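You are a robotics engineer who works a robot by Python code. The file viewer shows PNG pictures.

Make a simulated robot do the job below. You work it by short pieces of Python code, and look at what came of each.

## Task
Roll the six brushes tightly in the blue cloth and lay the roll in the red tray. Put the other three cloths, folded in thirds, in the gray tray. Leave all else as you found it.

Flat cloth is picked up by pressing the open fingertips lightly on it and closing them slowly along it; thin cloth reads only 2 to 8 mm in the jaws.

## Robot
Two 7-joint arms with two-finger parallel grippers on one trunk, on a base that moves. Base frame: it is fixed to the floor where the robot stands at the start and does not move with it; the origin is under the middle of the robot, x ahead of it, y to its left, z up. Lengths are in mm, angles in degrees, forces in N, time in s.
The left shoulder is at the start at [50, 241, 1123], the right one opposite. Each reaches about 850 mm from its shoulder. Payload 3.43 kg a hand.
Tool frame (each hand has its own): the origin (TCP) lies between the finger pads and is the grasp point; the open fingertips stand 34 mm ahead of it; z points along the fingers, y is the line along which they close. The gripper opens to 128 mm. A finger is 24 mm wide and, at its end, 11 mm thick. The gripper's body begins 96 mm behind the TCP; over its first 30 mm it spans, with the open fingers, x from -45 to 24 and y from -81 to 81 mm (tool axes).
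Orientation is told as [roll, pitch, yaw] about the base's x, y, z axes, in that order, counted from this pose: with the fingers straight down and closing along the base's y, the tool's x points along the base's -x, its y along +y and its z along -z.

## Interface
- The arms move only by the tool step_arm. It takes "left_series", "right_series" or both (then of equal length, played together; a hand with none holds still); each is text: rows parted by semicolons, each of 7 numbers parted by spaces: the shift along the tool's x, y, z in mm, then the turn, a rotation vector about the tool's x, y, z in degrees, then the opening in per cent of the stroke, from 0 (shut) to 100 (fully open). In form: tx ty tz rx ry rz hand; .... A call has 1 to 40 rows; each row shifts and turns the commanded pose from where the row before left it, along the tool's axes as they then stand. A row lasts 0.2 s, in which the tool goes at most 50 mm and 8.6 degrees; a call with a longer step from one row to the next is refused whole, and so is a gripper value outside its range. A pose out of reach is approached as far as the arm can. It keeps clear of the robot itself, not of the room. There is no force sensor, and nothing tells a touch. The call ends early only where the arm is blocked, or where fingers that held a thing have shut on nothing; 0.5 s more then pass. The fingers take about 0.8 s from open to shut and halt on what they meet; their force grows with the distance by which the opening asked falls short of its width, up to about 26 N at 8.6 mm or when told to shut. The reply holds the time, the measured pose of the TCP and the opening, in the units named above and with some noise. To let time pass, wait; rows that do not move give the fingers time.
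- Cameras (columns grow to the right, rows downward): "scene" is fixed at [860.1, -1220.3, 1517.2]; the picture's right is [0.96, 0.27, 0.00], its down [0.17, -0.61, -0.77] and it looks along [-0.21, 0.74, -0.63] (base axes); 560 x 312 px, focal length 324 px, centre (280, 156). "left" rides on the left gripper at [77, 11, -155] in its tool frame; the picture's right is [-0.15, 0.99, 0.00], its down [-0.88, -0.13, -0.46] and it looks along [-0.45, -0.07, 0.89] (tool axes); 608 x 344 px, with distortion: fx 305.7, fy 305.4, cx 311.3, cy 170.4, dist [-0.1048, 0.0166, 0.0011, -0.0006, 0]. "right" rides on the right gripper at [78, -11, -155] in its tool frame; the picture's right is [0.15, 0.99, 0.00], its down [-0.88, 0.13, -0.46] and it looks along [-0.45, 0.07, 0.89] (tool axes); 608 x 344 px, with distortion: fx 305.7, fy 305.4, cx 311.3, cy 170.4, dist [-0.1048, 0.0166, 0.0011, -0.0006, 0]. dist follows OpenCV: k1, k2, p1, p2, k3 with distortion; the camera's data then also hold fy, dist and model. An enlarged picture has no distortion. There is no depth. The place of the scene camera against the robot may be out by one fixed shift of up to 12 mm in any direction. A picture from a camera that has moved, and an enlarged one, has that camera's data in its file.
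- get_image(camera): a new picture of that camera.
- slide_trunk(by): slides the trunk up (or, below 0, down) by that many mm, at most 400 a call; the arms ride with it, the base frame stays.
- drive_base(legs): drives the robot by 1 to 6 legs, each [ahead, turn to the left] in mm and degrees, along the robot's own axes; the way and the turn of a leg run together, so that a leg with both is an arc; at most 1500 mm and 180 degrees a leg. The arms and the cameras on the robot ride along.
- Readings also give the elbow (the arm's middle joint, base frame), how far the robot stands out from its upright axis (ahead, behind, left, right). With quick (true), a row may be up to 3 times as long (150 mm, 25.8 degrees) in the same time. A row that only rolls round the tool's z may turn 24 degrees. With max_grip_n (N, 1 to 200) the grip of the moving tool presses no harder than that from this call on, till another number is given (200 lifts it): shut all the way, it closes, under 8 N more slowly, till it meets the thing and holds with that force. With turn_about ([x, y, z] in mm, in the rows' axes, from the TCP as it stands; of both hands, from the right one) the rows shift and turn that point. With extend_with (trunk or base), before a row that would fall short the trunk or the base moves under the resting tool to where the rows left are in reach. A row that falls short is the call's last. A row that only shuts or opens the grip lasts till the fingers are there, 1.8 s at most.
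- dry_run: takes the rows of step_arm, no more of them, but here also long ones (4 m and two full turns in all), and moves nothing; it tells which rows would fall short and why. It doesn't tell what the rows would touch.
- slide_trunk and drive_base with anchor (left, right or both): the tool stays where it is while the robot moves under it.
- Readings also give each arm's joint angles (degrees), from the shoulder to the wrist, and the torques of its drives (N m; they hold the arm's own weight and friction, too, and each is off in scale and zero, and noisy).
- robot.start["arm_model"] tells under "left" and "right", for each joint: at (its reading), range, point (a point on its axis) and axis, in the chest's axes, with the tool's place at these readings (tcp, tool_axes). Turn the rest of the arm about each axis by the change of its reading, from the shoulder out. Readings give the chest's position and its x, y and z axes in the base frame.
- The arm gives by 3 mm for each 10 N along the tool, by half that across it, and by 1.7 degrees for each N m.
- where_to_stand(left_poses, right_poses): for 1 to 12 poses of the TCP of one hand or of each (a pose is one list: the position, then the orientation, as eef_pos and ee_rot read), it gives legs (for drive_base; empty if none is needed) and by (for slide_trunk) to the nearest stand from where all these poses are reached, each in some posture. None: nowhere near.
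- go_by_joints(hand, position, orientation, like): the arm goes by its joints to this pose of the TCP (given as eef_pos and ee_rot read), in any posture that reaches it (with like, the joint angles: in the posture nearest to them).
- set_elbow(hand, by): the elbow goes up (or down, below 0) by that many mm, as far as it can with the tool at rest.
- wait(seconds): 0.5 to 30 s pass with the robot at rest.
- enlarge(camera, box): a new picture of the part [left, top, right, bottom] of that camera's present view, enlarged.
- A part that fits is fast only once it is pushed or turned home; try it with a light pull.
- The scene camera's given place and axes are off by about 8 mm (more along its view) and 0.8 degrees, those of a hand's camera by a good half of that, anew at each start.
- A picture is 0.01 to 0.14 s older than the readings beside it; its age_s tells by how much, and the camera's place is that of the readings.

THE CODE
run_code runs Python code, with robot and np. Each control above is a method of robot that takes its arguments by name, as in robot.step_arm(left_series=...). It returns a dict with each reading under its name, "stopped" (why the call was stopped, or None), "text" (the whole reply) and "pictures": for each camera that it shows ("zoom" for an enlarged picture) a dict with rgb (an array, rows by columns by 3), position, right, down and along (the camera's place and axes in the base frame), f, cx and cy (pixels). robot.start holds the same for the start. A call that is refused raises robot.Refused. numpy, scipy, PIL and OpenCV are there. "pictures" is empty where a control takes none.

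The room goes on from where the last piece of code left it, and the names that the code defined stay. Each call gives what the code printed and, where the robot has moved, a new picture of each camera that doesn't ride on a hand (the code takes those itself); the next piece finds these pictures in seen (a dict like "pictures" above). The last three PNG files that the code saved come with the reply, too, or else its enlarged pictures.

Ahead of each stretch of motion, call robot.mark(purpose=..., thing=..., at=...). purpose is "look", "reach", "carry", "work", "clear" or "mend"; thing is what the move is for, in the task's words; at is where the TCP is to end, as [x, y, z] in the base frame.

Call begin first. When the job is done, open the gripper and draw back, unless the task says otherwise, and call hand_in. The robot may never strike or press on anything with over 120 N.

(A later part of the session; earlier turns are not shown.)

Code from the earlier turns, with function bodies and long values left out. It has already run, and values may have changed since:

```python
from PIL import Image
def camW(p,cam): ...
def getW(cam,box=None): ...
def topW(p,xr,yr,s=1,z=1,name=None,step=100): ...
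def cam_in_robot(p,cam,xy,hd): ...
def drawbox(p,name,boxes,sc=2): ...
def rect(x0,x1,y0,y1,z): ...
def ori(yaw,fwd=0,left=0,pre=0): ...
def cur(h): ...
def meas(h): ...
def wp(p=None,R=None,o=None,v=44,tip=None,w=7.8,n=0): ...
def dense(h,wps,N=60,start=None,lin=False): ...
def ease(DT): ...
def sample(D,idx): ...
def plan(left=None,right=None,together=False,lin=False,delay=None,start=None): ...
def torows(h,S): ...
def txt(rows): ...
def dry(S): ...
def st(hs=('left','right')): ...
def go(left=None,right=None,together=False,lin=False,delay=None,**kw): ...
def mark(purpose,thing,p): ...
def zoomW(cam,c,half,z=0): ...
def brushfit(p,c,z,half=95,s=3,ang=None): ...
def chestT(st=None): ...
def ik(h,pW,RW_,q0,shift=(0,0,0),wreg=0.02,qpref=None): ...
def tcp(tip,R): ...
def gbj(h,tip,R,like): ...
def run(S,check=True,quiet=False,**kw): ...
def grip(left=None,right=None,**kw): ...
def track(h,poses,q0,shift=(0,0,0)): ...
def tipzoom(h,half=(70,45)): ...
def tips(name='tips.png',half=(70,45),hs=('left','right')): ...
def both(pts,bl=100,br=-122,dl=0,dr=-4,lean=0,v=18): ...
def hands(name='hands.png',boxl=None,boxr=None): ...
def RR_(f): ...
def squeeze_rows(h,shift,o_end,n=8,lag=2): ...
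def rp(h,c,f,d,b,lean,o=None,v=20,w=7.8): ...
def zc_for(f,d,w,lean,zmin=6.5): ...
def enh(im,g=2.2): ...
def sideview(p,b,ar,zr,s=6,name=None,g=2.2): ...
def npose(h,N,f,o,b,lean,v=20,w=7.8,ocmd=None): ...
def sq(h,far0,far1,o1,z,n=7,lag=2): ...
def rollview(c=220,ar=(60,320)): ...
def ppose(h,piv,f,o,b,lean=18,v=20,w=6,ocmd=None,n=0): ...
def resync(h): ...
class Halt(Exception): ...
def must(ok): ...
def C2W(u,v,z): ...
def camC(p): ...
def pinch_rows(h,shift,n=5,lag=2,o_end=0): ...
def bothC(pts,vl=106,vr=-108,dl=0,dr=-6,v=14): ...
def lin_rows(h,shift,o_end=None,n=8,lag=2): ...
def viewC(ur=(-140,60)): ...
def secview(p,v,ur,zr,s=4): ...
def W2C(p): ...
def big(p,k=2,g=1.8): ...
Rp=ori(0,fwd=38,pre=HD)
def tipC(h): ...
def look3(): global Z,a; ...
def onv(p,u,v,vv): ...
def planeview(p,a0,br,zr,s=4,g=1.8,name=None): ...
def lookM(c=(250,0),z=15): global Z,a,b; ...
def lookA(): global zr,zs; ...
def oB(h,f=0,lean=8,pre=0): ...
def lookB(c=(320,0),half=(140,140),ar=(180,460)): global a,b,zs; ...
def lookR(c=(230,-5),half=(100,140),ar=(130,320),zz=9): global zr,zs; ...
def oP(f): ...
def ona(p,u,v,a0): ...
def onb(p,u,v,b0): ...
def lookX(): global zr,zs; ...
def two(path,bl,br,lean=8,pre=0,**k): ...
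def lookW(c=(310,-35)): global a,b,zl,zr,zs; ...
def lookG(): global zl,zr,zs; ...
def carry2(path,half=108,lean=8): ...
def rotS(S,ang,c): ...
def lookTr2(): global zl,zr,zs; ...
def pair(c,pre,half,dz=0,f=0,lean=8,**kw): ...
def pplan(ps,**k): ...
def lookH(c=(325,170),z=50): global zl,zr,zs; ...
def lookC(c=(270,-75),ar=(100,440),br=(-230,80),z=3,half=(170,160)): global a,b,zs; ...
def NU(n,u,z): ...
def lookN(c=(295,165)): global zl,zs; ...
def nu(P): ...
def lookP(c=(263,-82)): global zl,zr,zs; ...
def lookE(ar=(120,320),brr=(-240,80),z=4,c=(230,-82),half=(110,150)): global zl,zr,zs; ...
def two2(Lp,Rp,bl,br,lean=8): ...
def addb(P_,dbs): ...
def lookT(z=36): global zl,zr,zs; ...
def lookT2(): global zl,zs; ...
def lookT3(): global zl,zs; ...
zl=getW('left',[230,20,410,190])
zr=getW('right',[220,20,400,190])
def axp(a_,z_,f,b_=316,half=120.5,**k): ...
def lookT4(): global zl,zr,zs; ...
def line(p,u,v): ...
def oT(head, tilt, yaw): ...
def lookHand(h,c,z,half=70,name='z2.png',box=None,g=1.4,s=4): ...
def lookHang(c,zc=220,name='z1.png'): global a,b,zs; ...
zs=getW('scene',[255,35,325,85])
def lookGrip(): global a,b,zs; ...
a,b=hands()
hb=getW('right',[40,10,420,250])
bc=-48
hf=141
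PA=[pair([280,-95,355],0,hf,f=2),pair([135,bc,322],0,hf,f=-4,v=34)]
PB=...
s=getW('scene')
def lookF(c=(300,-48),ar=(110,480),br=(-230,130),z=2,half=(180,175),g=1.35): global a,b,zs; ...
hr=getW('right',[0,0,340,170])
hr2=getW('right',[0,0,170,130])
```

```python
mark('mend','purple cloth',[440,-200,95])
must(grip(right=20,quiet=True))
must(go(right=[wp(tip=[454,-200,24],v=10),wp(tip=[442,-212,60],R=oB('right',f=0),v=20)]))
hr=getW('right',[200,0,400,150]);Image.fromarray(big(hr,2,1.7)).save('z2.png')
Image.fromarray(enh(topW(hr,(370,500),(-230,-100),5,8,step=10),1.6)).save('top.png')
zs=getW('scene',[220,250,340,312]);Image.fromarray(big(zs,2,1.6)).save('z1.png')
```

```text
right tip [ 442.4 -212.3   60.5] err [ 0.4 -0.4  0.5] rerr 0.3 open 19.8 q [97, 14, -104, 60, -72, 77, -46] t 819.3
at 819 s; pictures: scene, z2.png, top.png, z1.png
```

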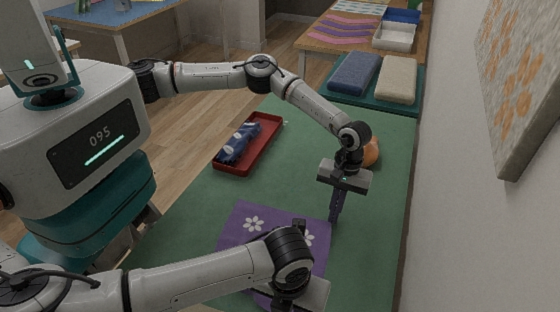

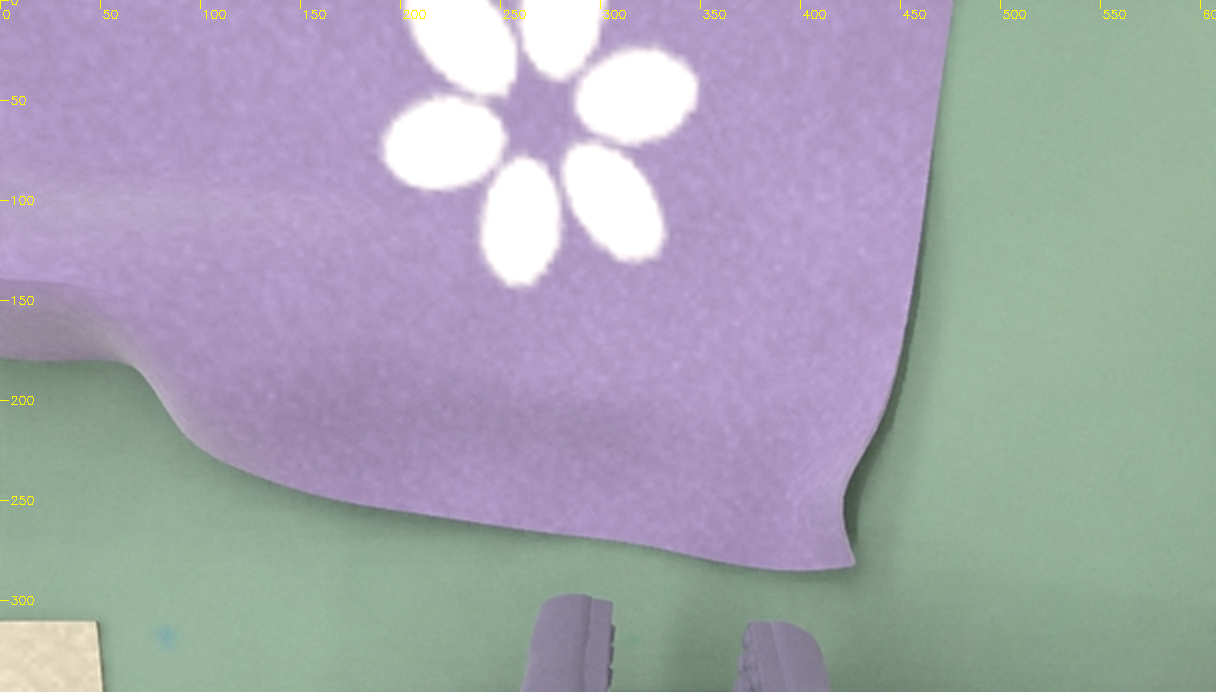

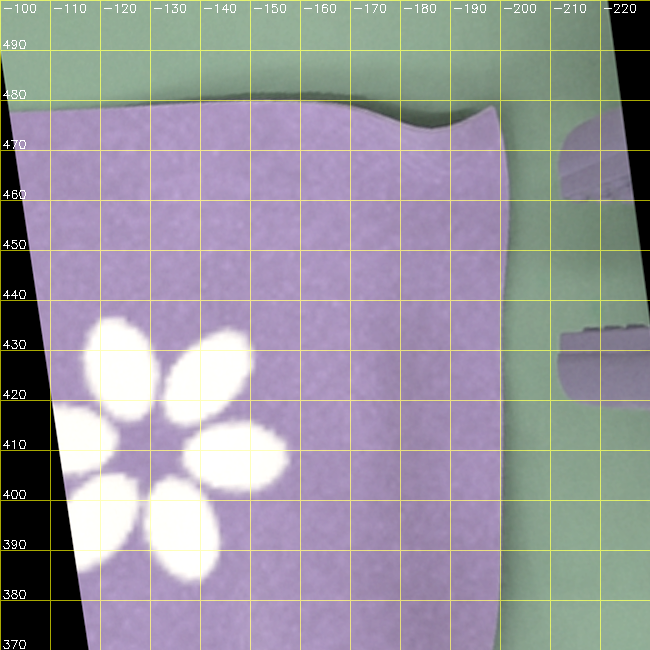

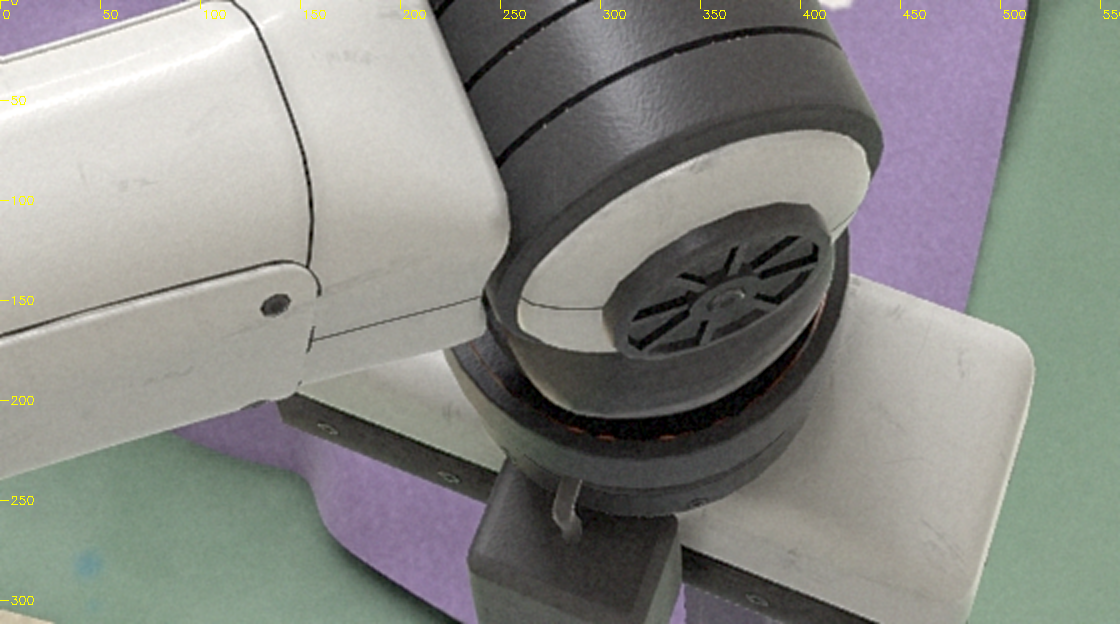

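```python
mark('mend','purple cloth',[466,-190,38])
must(go(right=[wp(tip=[468,-192,26],R=oB('right',f=1.5),o=24,v=22),wp(tip=[470.5,-190,4],v=10)]))
must(run({'right':pinch_rows('right',[-7,0,0])},check=False))
assert meas('right')[2]>1
mark('mend','purple cloth',[200,91,370])
bc=-47;hf=139
PA=[pair([440,bc,50],0,141,f=0,v=20),pair([330,bc,200],0,hf,f=0,v=36),pair([200,bc,325],0,hf,f=0,v=36),pair([140,bc,340],0,hf,f=-4,v=30)]
must(run(pplan(PA)))
s=getW('scene');Image.fromarray(big(s,2,1.3)).save('z1.png')
a=getW('left',[200,0,440,180]);b=getW('right',[190,0,430,180]);Image.fromarray(np.hstack([big(a,1,1.5),big(b,1,1.5)])).save('hands.png')
```

```text
right tip [ 471.3 -190.     6.8] err [ 0.6 -0.   2.8] rerr 0.3 open 24.0 q [90, 5, -104, 46, -74, 73, -52] t 820.7
right tip [ 465.  -189.9    6.6] err [1.3 0.1 2.5] rerr 0.4 open 1.9 q [90, 7, -105, 49, -75, 73, -50] t 823.0
left tip [139.8  92.1 340.2] err [-0.5  0.2  0.2] rerr 0.5 open 1.3 q [144, 60, -97, 112, -40, 110, -27] t 826.7
right tip [ 139.7 -185.9  340.3] err [-0.5  0.1  0.3] rerr 0.3 open 1.8 q [133, 26, -83, 104, -41, 96, -4] t 826.7
at 828 s; pictures: scene, z1.png, hands.png
```

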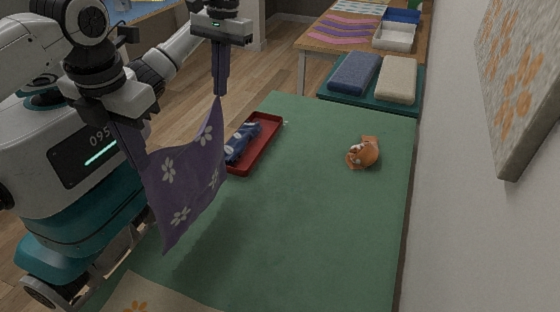

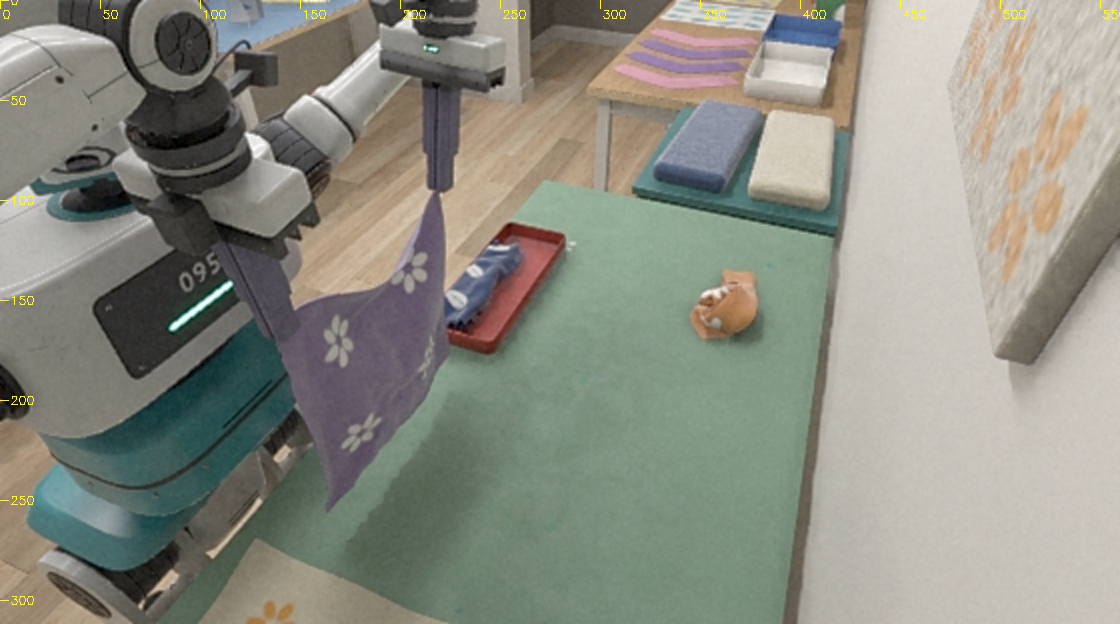

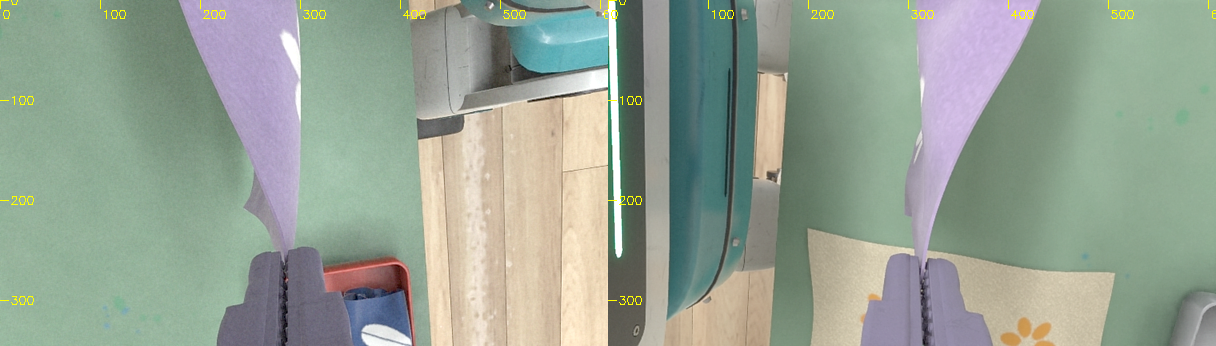

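```python
mark('work','purple cloth',[455,95,46])
hf=142.5
PB=[pair([150,bc,322],0,hf,f=-5,v=14),pair([196,bc,286],0,hf,f=-8,v=24),pair([300,bc,180],0,hf,f=-10,v=30),pair([402,bc,68],0,hf,f=-8,v=30),pair([457,bc,14],0,hf,f=-2,v=20)]
must(run(pplan(PB)))
lookF()
```

```text
left tip [458.3  95.6  14.2] err [1.2 0.  0.3] rerr 0.2 open 1.3 q [94, 30, -110, 55, -68, 77, -69] t 832.1
right tip [ 458.2 -189.6   14. ] err [ 1.2 -0.2 -0. ] rerr 0.2 open 1.8 q [91, 5, -104, 44, -71, 77, -53] t 832.1
at 832 s; pictures: scene, hands.png, z1.png, top.png
```

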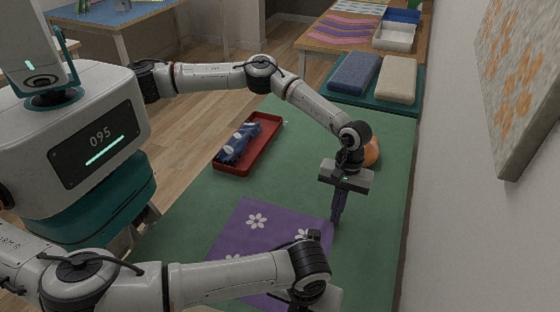

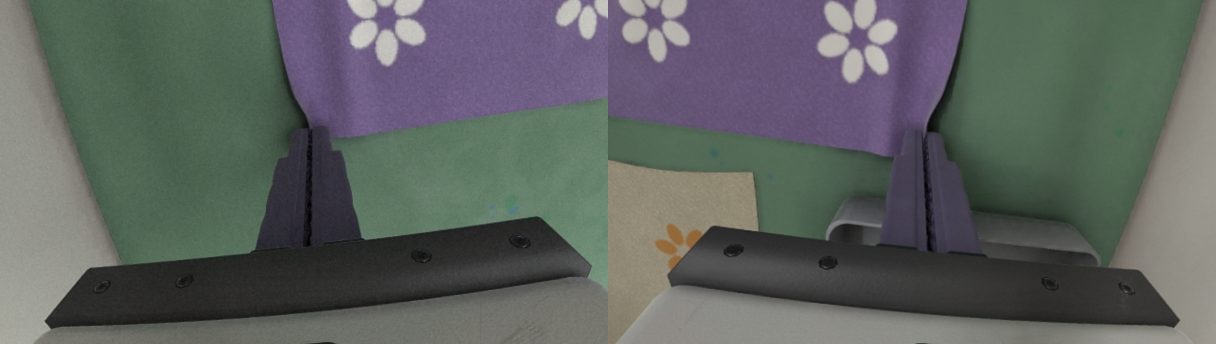

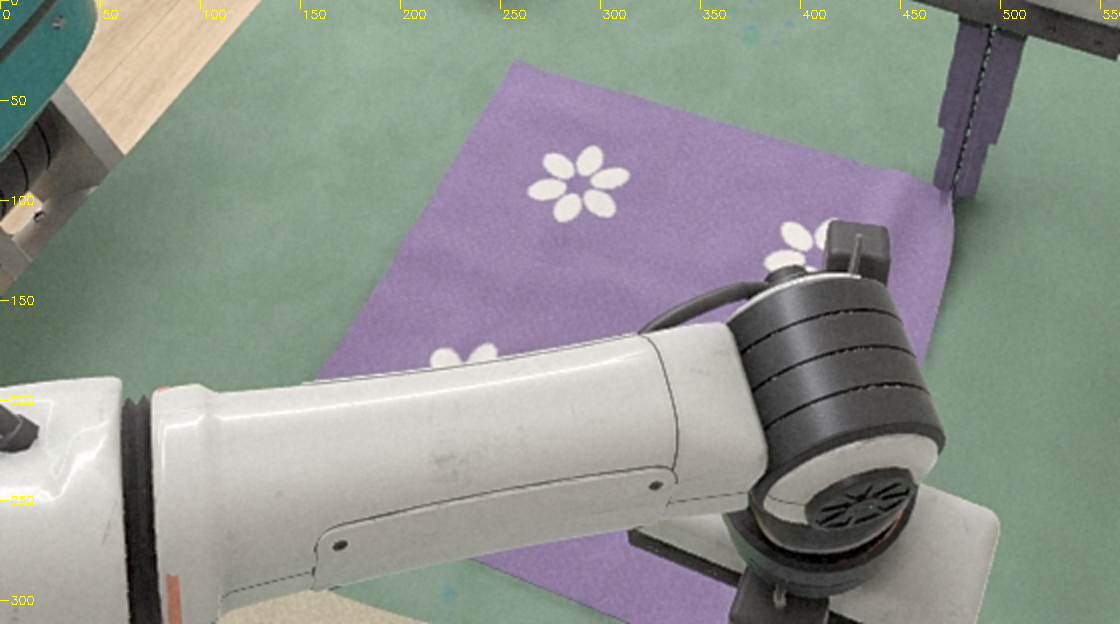

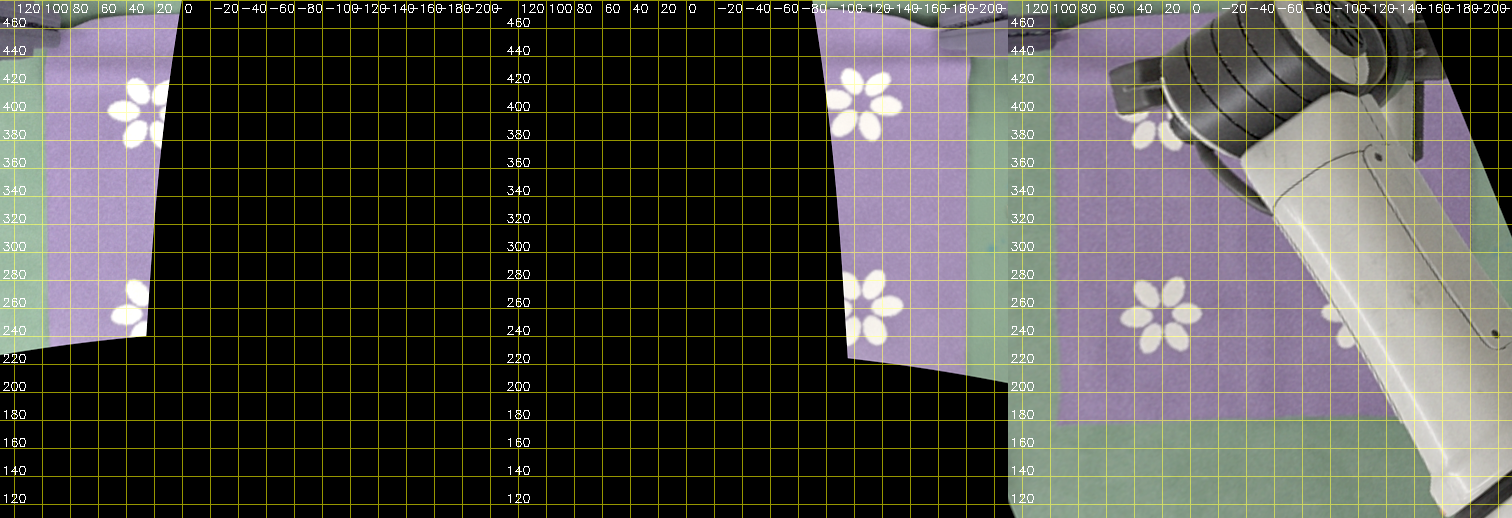

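```python
mark('work','purple cloth',[292,98,44])
hf=142
PF=[pair([440,bc,42],0,hf,f=4,v=20),pair([400,bc,68],0,hf,f=12,v=22),pair([350,bc,60],0,hf,f=20,v=22),pair([318,bc,32],0,hf,f=25,v=16),pair([305,bc,16],0,hf,f=25,v=10)]
must(run(pplan(PF)))
lookF(ar=(150,420))
```

```text
left tip [305.7  95.7  16. ] err [ 0.8  0.7 -0. ] rerr 0.1 open 1.3 q [106, 68, -123, 130, -119, 54, -21] t 835.2
right tip [ 305.5 -188.5   15.9] err [ 0.5  0.4 -0.1] rerr 0.2 open 1.8 q [105, 23, -119, 122, -120, 60, 18] t 835.2
at 835 s; pictures: scene, hands.png, z1.png, top.png
```

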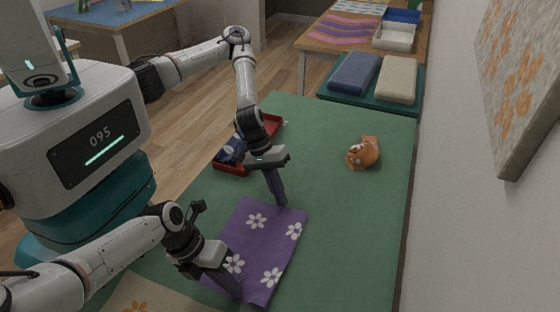

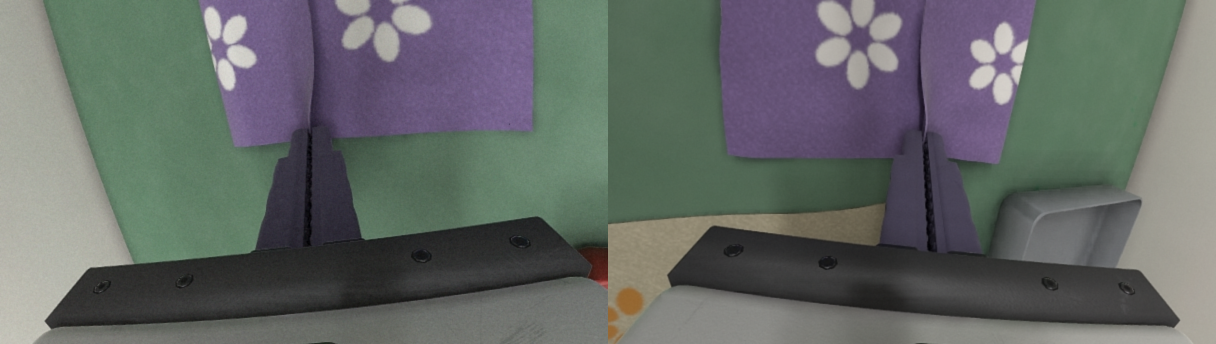

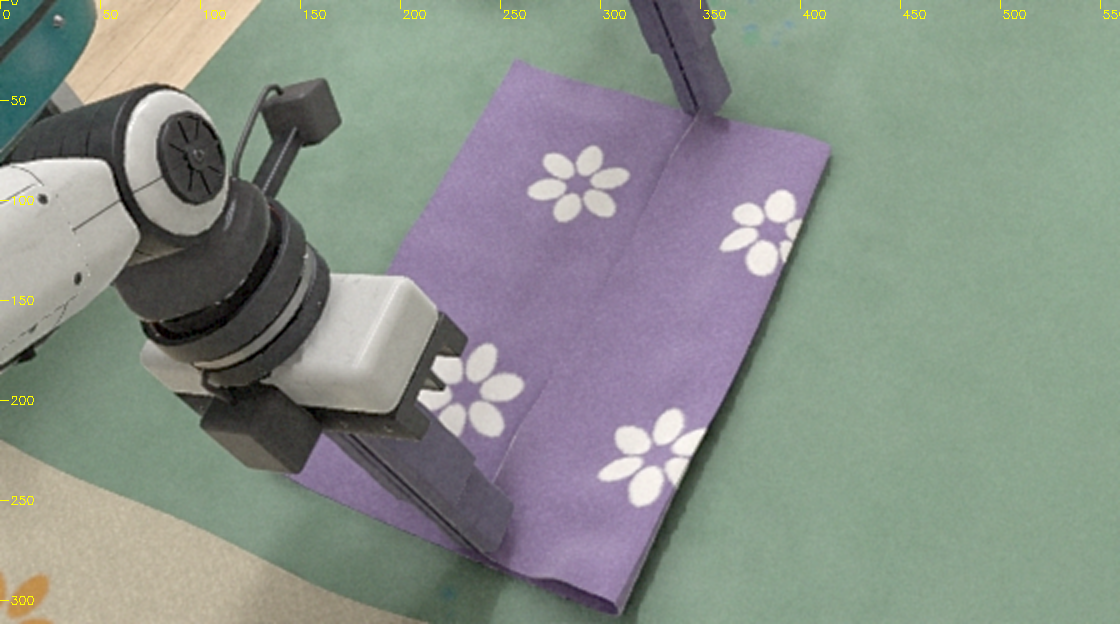

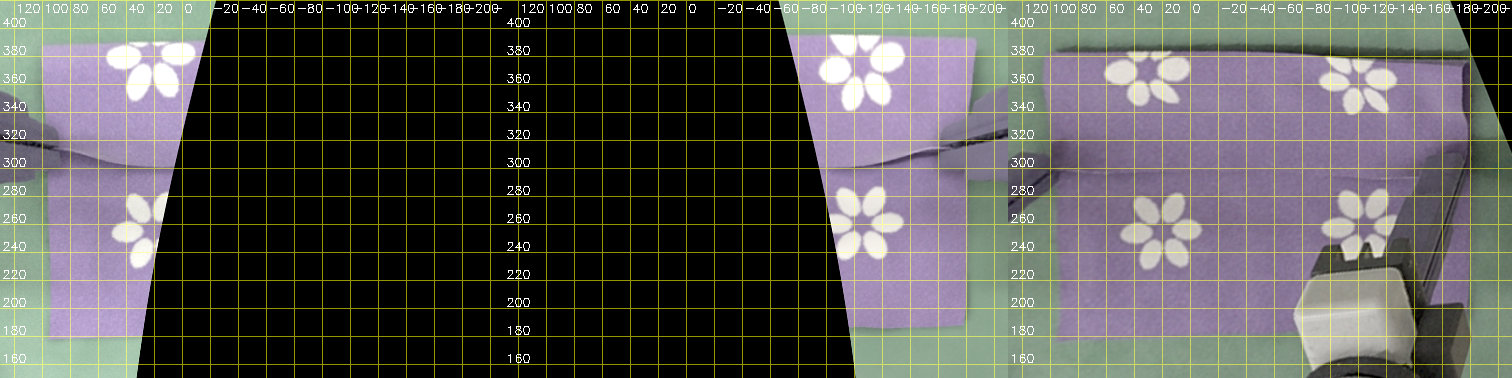

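```python
must(run(pplan([pair([300,bc,14],0,hf,f=25,v=6)]),quiet=True))
mark('clear','purple cloth',[270,95,70])
must(grip(left=15,right=15,quiet=True))
must(run(pplan([pair([290,bc,22],0,hf,f=23,v=10),pair([268,bc,40],0,hf-1,f=17,v=26)]),quiet=True))
mark('reach','purple cloth',[189,83,60])
must(run(two2([(222,44,6,dict(o=24)),(189,26,0,dict(v=26))],[(226,44,6,dict(o=24)),(196,26,0,dict(v=26))],83,-187)))
def lookK(ar,bl,br,z=2,half=50,g=1.4,s=3.2):
    global zl,zr,zs
    zl=getW('left',[130,0,490,200]);zr=getW('right',[130,0,490,200]);Image.fromarray(np.hstack([big(zl,1,g),big(zr,1,g)])).save('hands.png')
    r10=lambda x:int(round(x/10)*10)
    Image.fromarray(enh(np.hstack([topW(zl,ar,(r10(bl)-90,r10(bl)+half),s,z,step=10),topW(zr,ar,(r10(br)-half,r10(br)+90),s,z,step=10)]),g)).save('top.png')
lookK((150,310),83,-187)
zs=zoomW('scene',(285,-50),(125,170),3);Image.fromarray(big(zs,2,1.5)).save('z1.png')
```

```text
left tip [189.3  82.8  25.8] err [ 0.1 -0.3 -0.2] rerr 0.3 open 24.3 q [112, 67, -122, 133, -89, 68, -28] t 839.1
right tip [ 196.  -187.5   26.1] err [-0.1 -0.5  0.1] rerr 0.3 open 23.8 q [105, 26, -112, 122, -87, 62, 4] t 839.1
at 839 s; pictures: scene, hands.png, top.png, z1.png
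```

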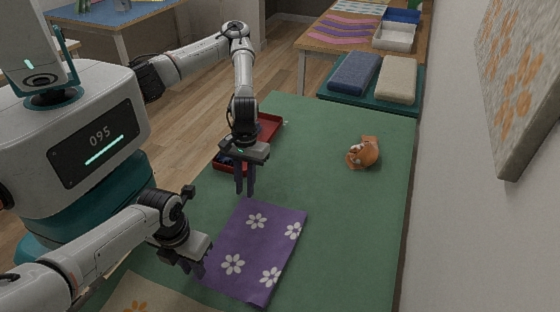

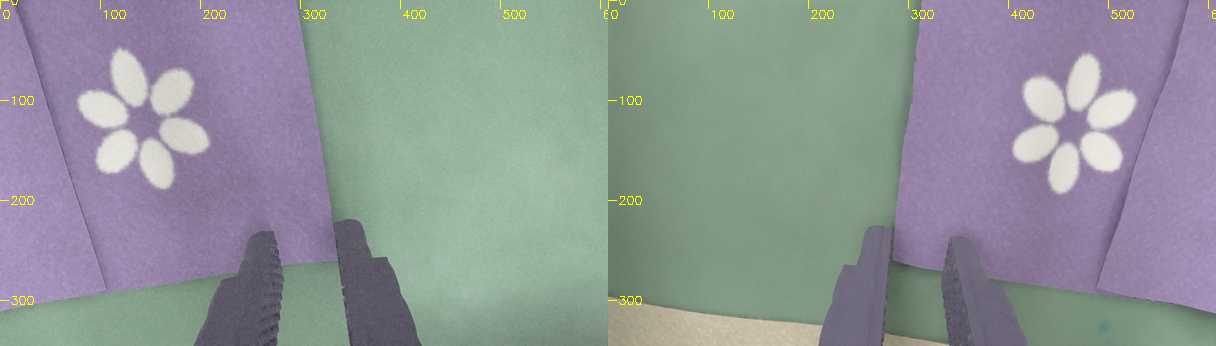

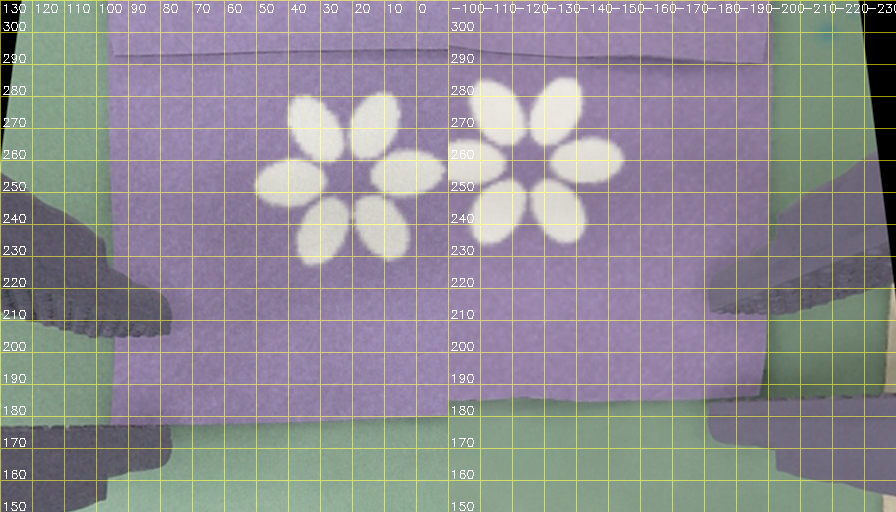

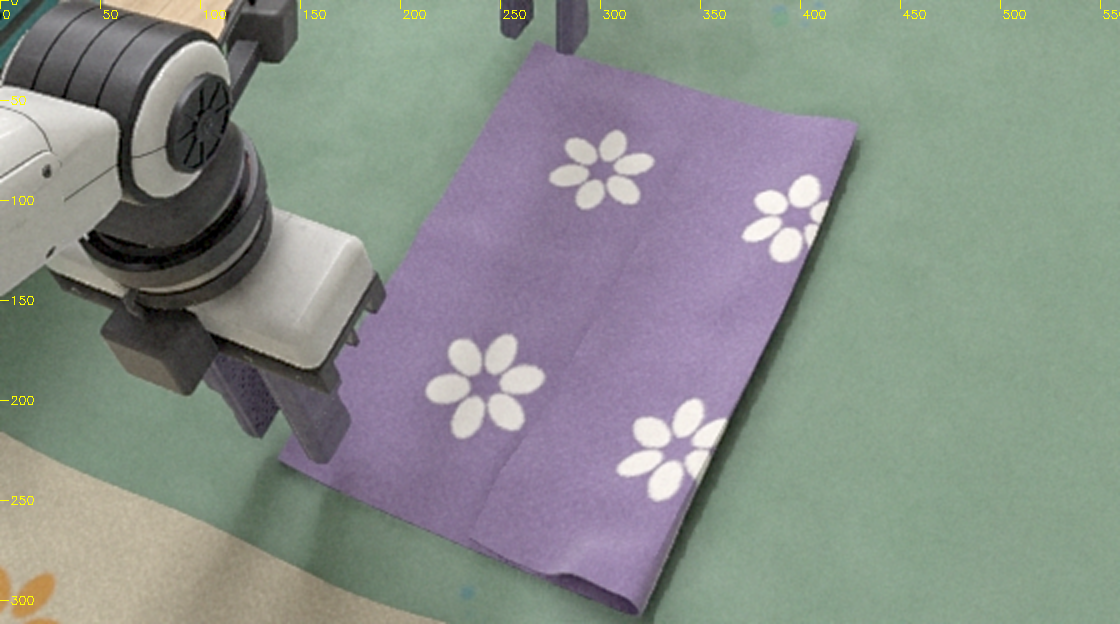

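```python
bl,br=82,-186
mark('reach','purple cloth',[192,82,38])
must(run(two2([(187,4,0,dict(v=12))],[(195.5,4,0,dict(v=12))],bl,br),quiet=True))
must(run({'left':pinch_rows('left',[7,0,0]),'right':pinch_rows('right',[7,0,0])},check=False))
assert min(meas('left')[2],meas('right')[2])>1
mark('work','purple cloth',[375,82,48])
Lp=[(210,42,-2,dict(v=18)),(255,78,-10,dict(v=22)),(306,74,-18,dict(v=22)),(345,44,-24,dict(v=16)),(364,20,-25,dict(v=10))]
Rp=[(216,40,-2,dict(v=18)),(257,73,-10,dict(v=22)),(305,69,-18,dict(v=22)),(342,42,-24,dict(v=16)),(360,20,-25,dict(v=10))]
must(run(two2(Lp,Rp,bl+1,br-1)))
lookK((260,420),bl,br,z=8)
zs=zoomW('scene',(330,-50),(90,170),3);Image.fromarray(big(zs,2,1.5)).save('z1.png')
```

```text
left tip [193.9  82.    5.5] err [-0.4  0.   1.5] rerr 0.5 open 0.0 q [108, 66, -123, 131, -92, 66, -27] t 842.4
right tip [ 202.4 -185.3    6.1] err [-0.1  0.6  2.1] rerr 0.2 open 0.0 q [102, 25, -114, 120, -90, 60, 3] t 842.4
Traceback (most recent call last):
  File "code313", line 5, in <module>
    assert min(meas('left')[2],meas('right')[2])>1
           ^^^^^^^^^^^^^^^^^^^^^^^^^^^^^^^^^^^^^^^
AssertionError
at 842 s; pictures: scene
```

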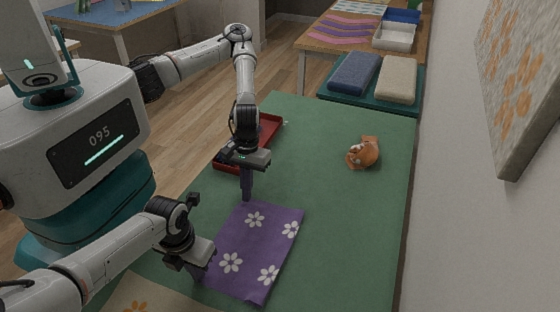

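```python
lookK((150,310),bl,br)
zs=zoomW('scene',(285,-50),(125,170),3);Image.fromarray(big(zs,2,1.5)).save('z1.png')
```

```text
at 842 s; pictures: hands.png, top.png, z1.png
```

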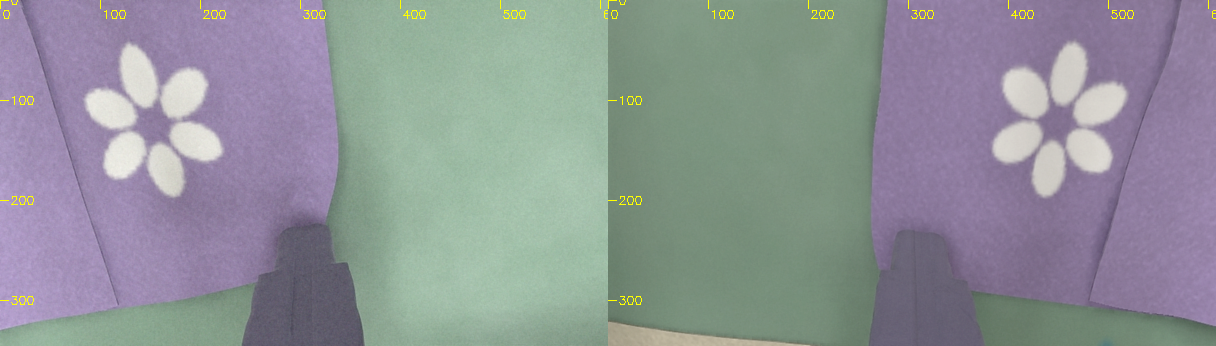

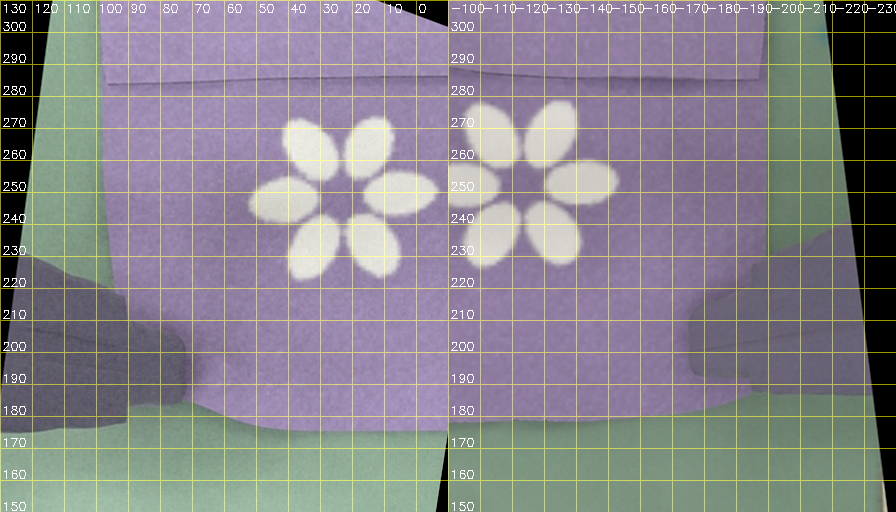

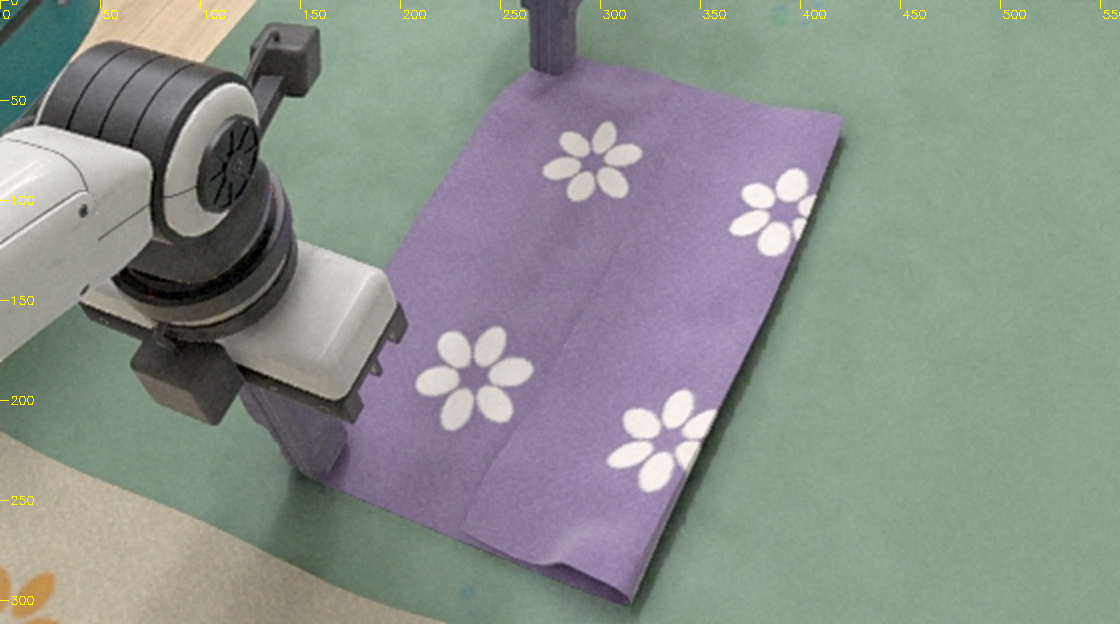

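```python
mark('mend','purple cloth',[190,84,50])
must(run(two2([(194,13,0,dict(v=8)),(189,17,2,dict(o=30,n=3))],[(202,13,0,dict(v=8)),(193,17,2,dict(o=30,n=3))],85,-185,lean=2)))
lookK((150,310),bl,br)
```

```text
left tip [189.4  85.5  17. ] err [0.3 0.4 0. ] rerr 0.3 open 30.1 q [110, 62, -122, 135, -95, 71, -19] t 844.1
right tip [ 193.6 -184.9   16.8] err [ 0.5 -0.  -0.2] rerr 0.3 open 30.1 q [105, 19, -113, 120, -88, 66, 9] t 844.1
at 844 s; pictures: scene, hands.png, top.png
```

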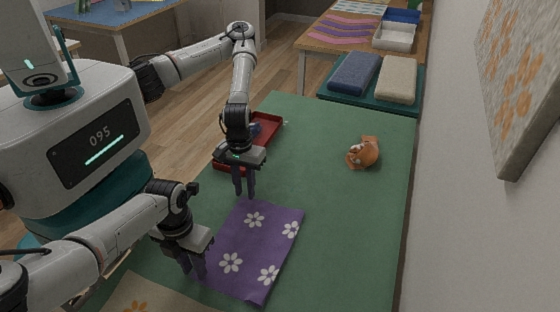

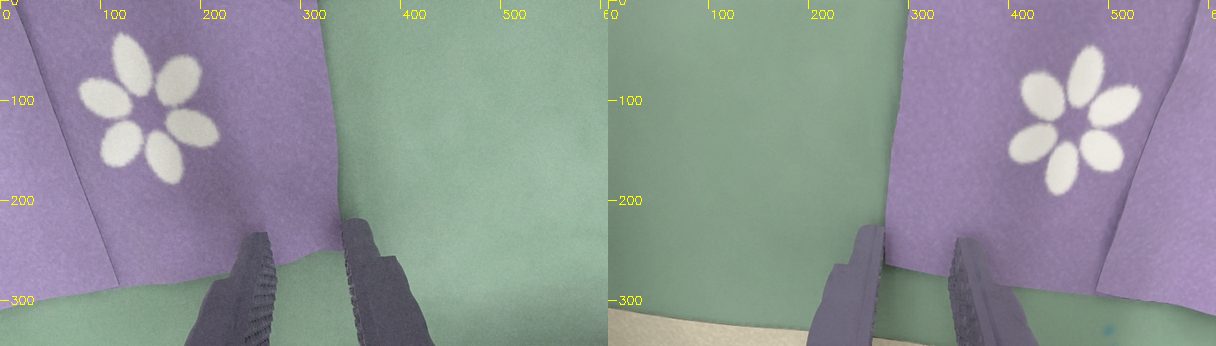

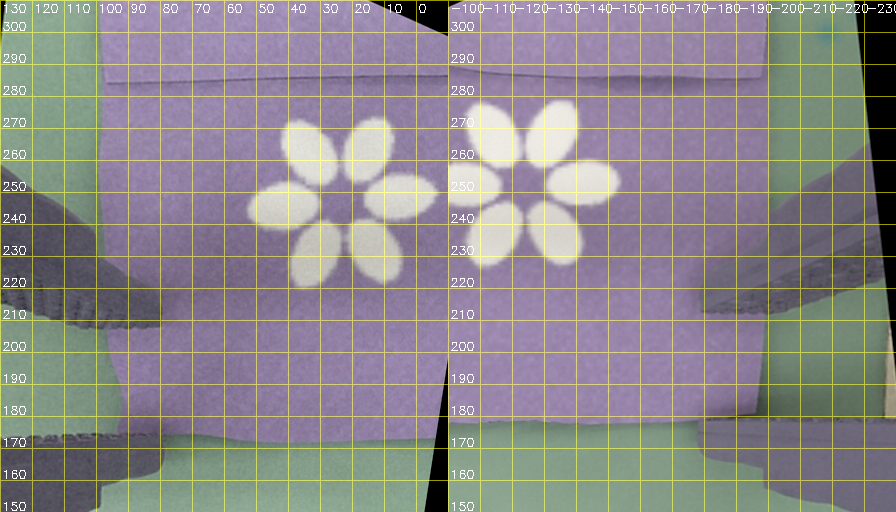

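```python
bl,br=82,-184
must(run(two2([(186.3,2.4,2,dict(v=8))],[(192,2.6,2,dict(v=8))],bl,br,lean=2)))
must(run({'left':pinch_rows('left',[11,0,0],n=6),'right':pinch_rows('right',[11,0,0],n=6)},check=False))
lookK((150,310),bl,br)
```

```text
left tip [186.7  82.5   3.8] err [0.3 0.3 1.4] rerr 0.3 open 30.1 q [108, 61, -123, 135, -98, 70, -18] t 845.0
right tip [ 192.6 -183.6    4.5] err [0.5 0.2 1.8] rerr 0.4 open 30.1 q [104, 18, -114, 120, -91, 65, 10] t 845.0
left tip [197.3  82.2   4.1] err [-0.1  0.3  1.7] rerr 0.2 open 2.6 q [110, 60, -124, 132, -96, 68, -20] t 847.3
right tip [ 202.7 -183.3    4.8] err [-0.5  0.6  2.1] rerr 0.4 open 2.6 q [105, 18, -114, 118, -89, 64, 8] t 847.3
at 847 s; pictures: scene, hands.png, top.png
```

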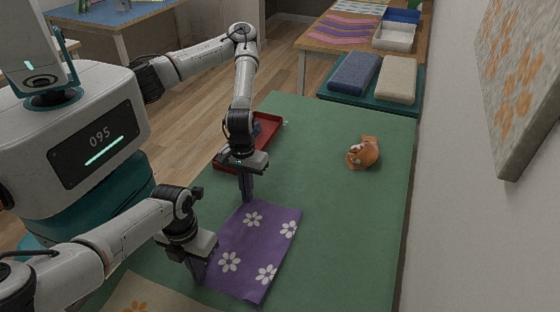

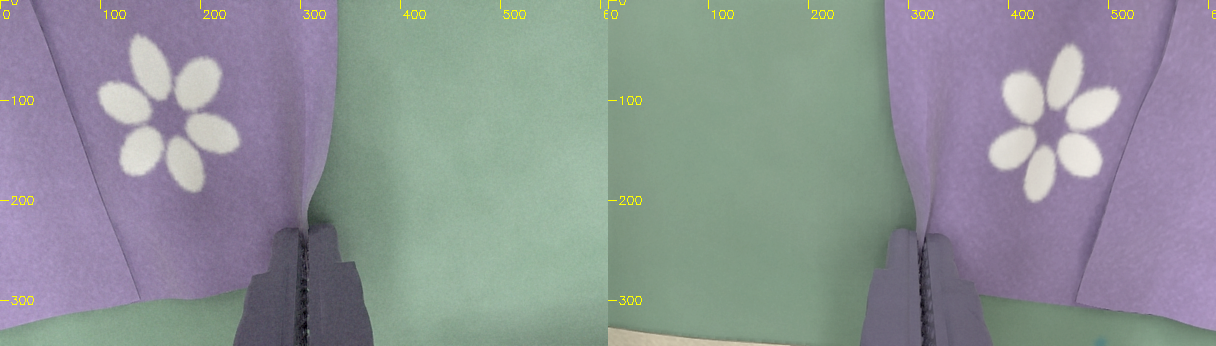

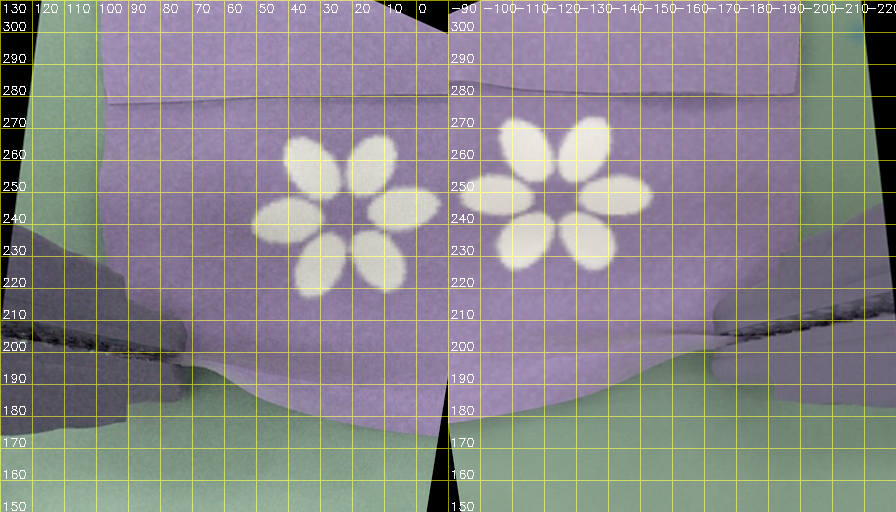

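```python
mark('work','purple cloth',[358,82,48])
Lp=[(208,36,-2,dict(v=18)),(247,66,-10,dict(v=22)),(293,64,-20,dict(v=22)),(328,40,-28,dict(v=16)),(345,20,-30,dict(v=10))]
Rp=[(212,35,-2,dict(v=18)),(249,63,-10,dict(v=22)),(292,61,-20,dict(v=22)),(326,39,-28,dict(v=16)),(342,20,-30,dict(v=10))]
must(run(two2(Lp,Rp,bl+1,br-1,lean=4)))
lookK((250,410),bl,br,z=8)
zs=zoomW('scene',(320,-50),(90,170),3);Image.fromarray(big(zs,2,1.5)).save('z1.png')
```

```text
left tip [345.9  82.8  20.4] err [ 0.8 -0.2  0.5] rerr 0.3 open 2.6 q [92, 22, -115, 48, -57, 100, -68] t 850.5
right tip [ 342.  -184.8   19.6] err [-0.1  0.2 -0.4] rerr 0.1 open 2.6 q [87, -4, -106, 30, -58, 102, -55] t 850.5
at 850 s; pictures: scene, hands.png, top.png, z1.png
```

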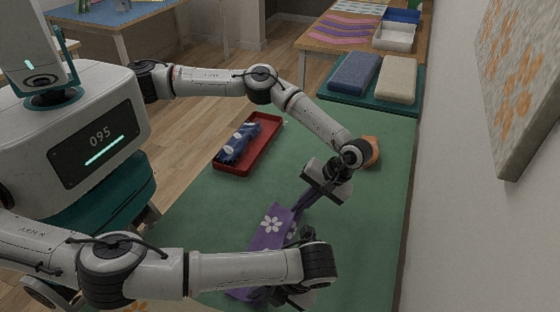

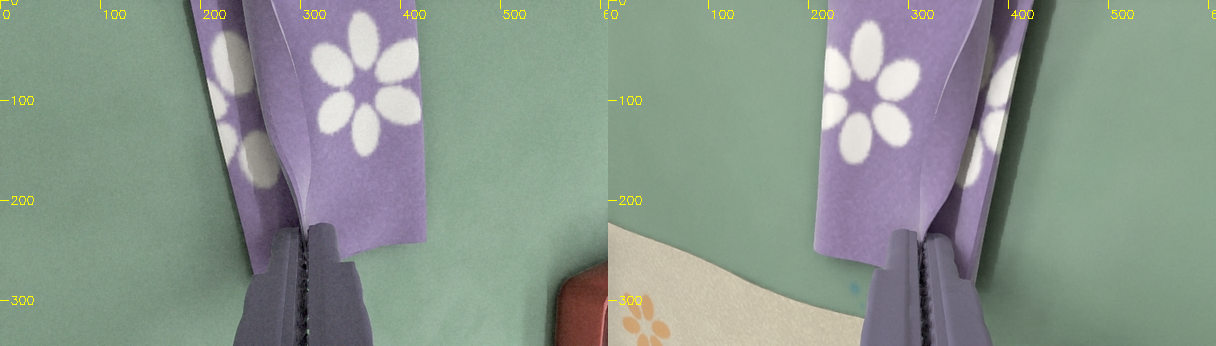

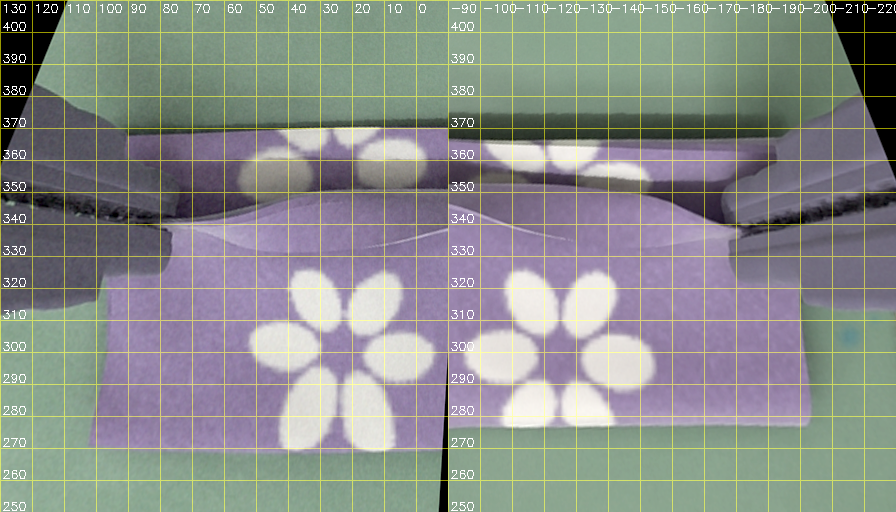

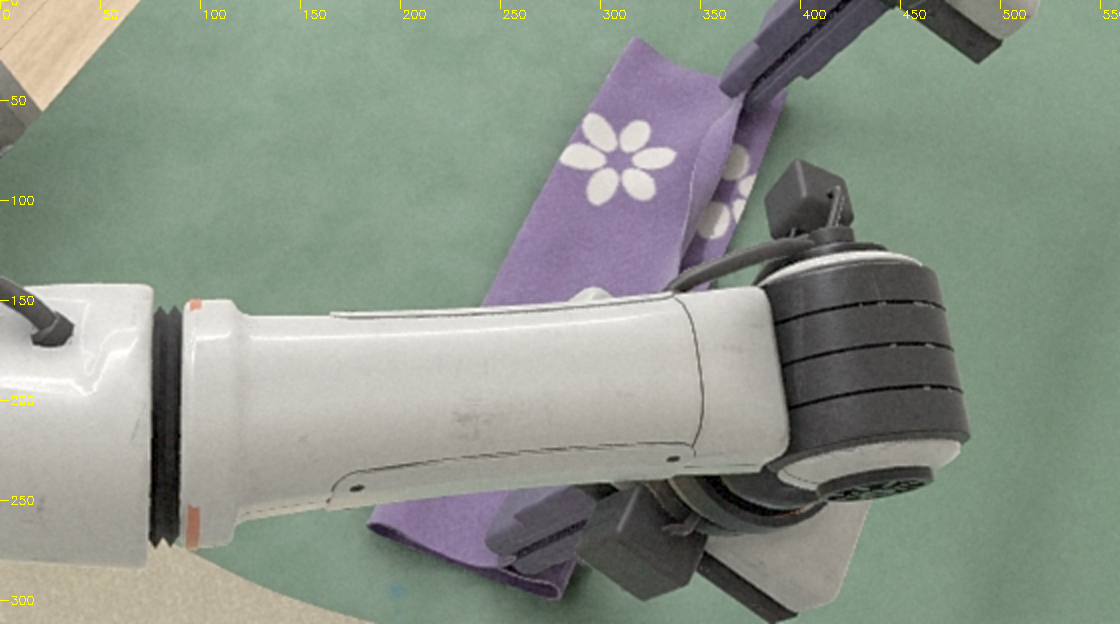

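```python
mark('clear','purple cloth',[375,82,80])
must(grip(left=15,right=15,quiet=True))
Lp=[(358,18,-24,dict(v=12)),(380,20,-14,dict(v=16)),(378,44,-6,dict(v=20)),(360,48,-2,dict(v=20,o=40))]
must(run(two2(Lp,Lp,bl,br,lean=3)))
lookK((250,410),bl,br,z=8)
zs=zoomW('scene',(320,-50),(90,170),3);Image.fromarray(big(zs,2,1.5)).save('z1.png')
```

```text
left tip [360.9  82.6  48. ] err [ 0.7  0.5 -0. ] rerr 0.3 open 39.5 q [108, 41, -118, 90, -73, 73, -47] t 853.0
right tip [ 360.6 -183.8   47.3] err [ 0.5  0.1 -0.7] rerr 0.4 open 39.7 q [102, 14, -111, 79, -71, 74, -30] t 853.0
at 853 s; pictures: scene, hands.png, top.png, z1.png
```

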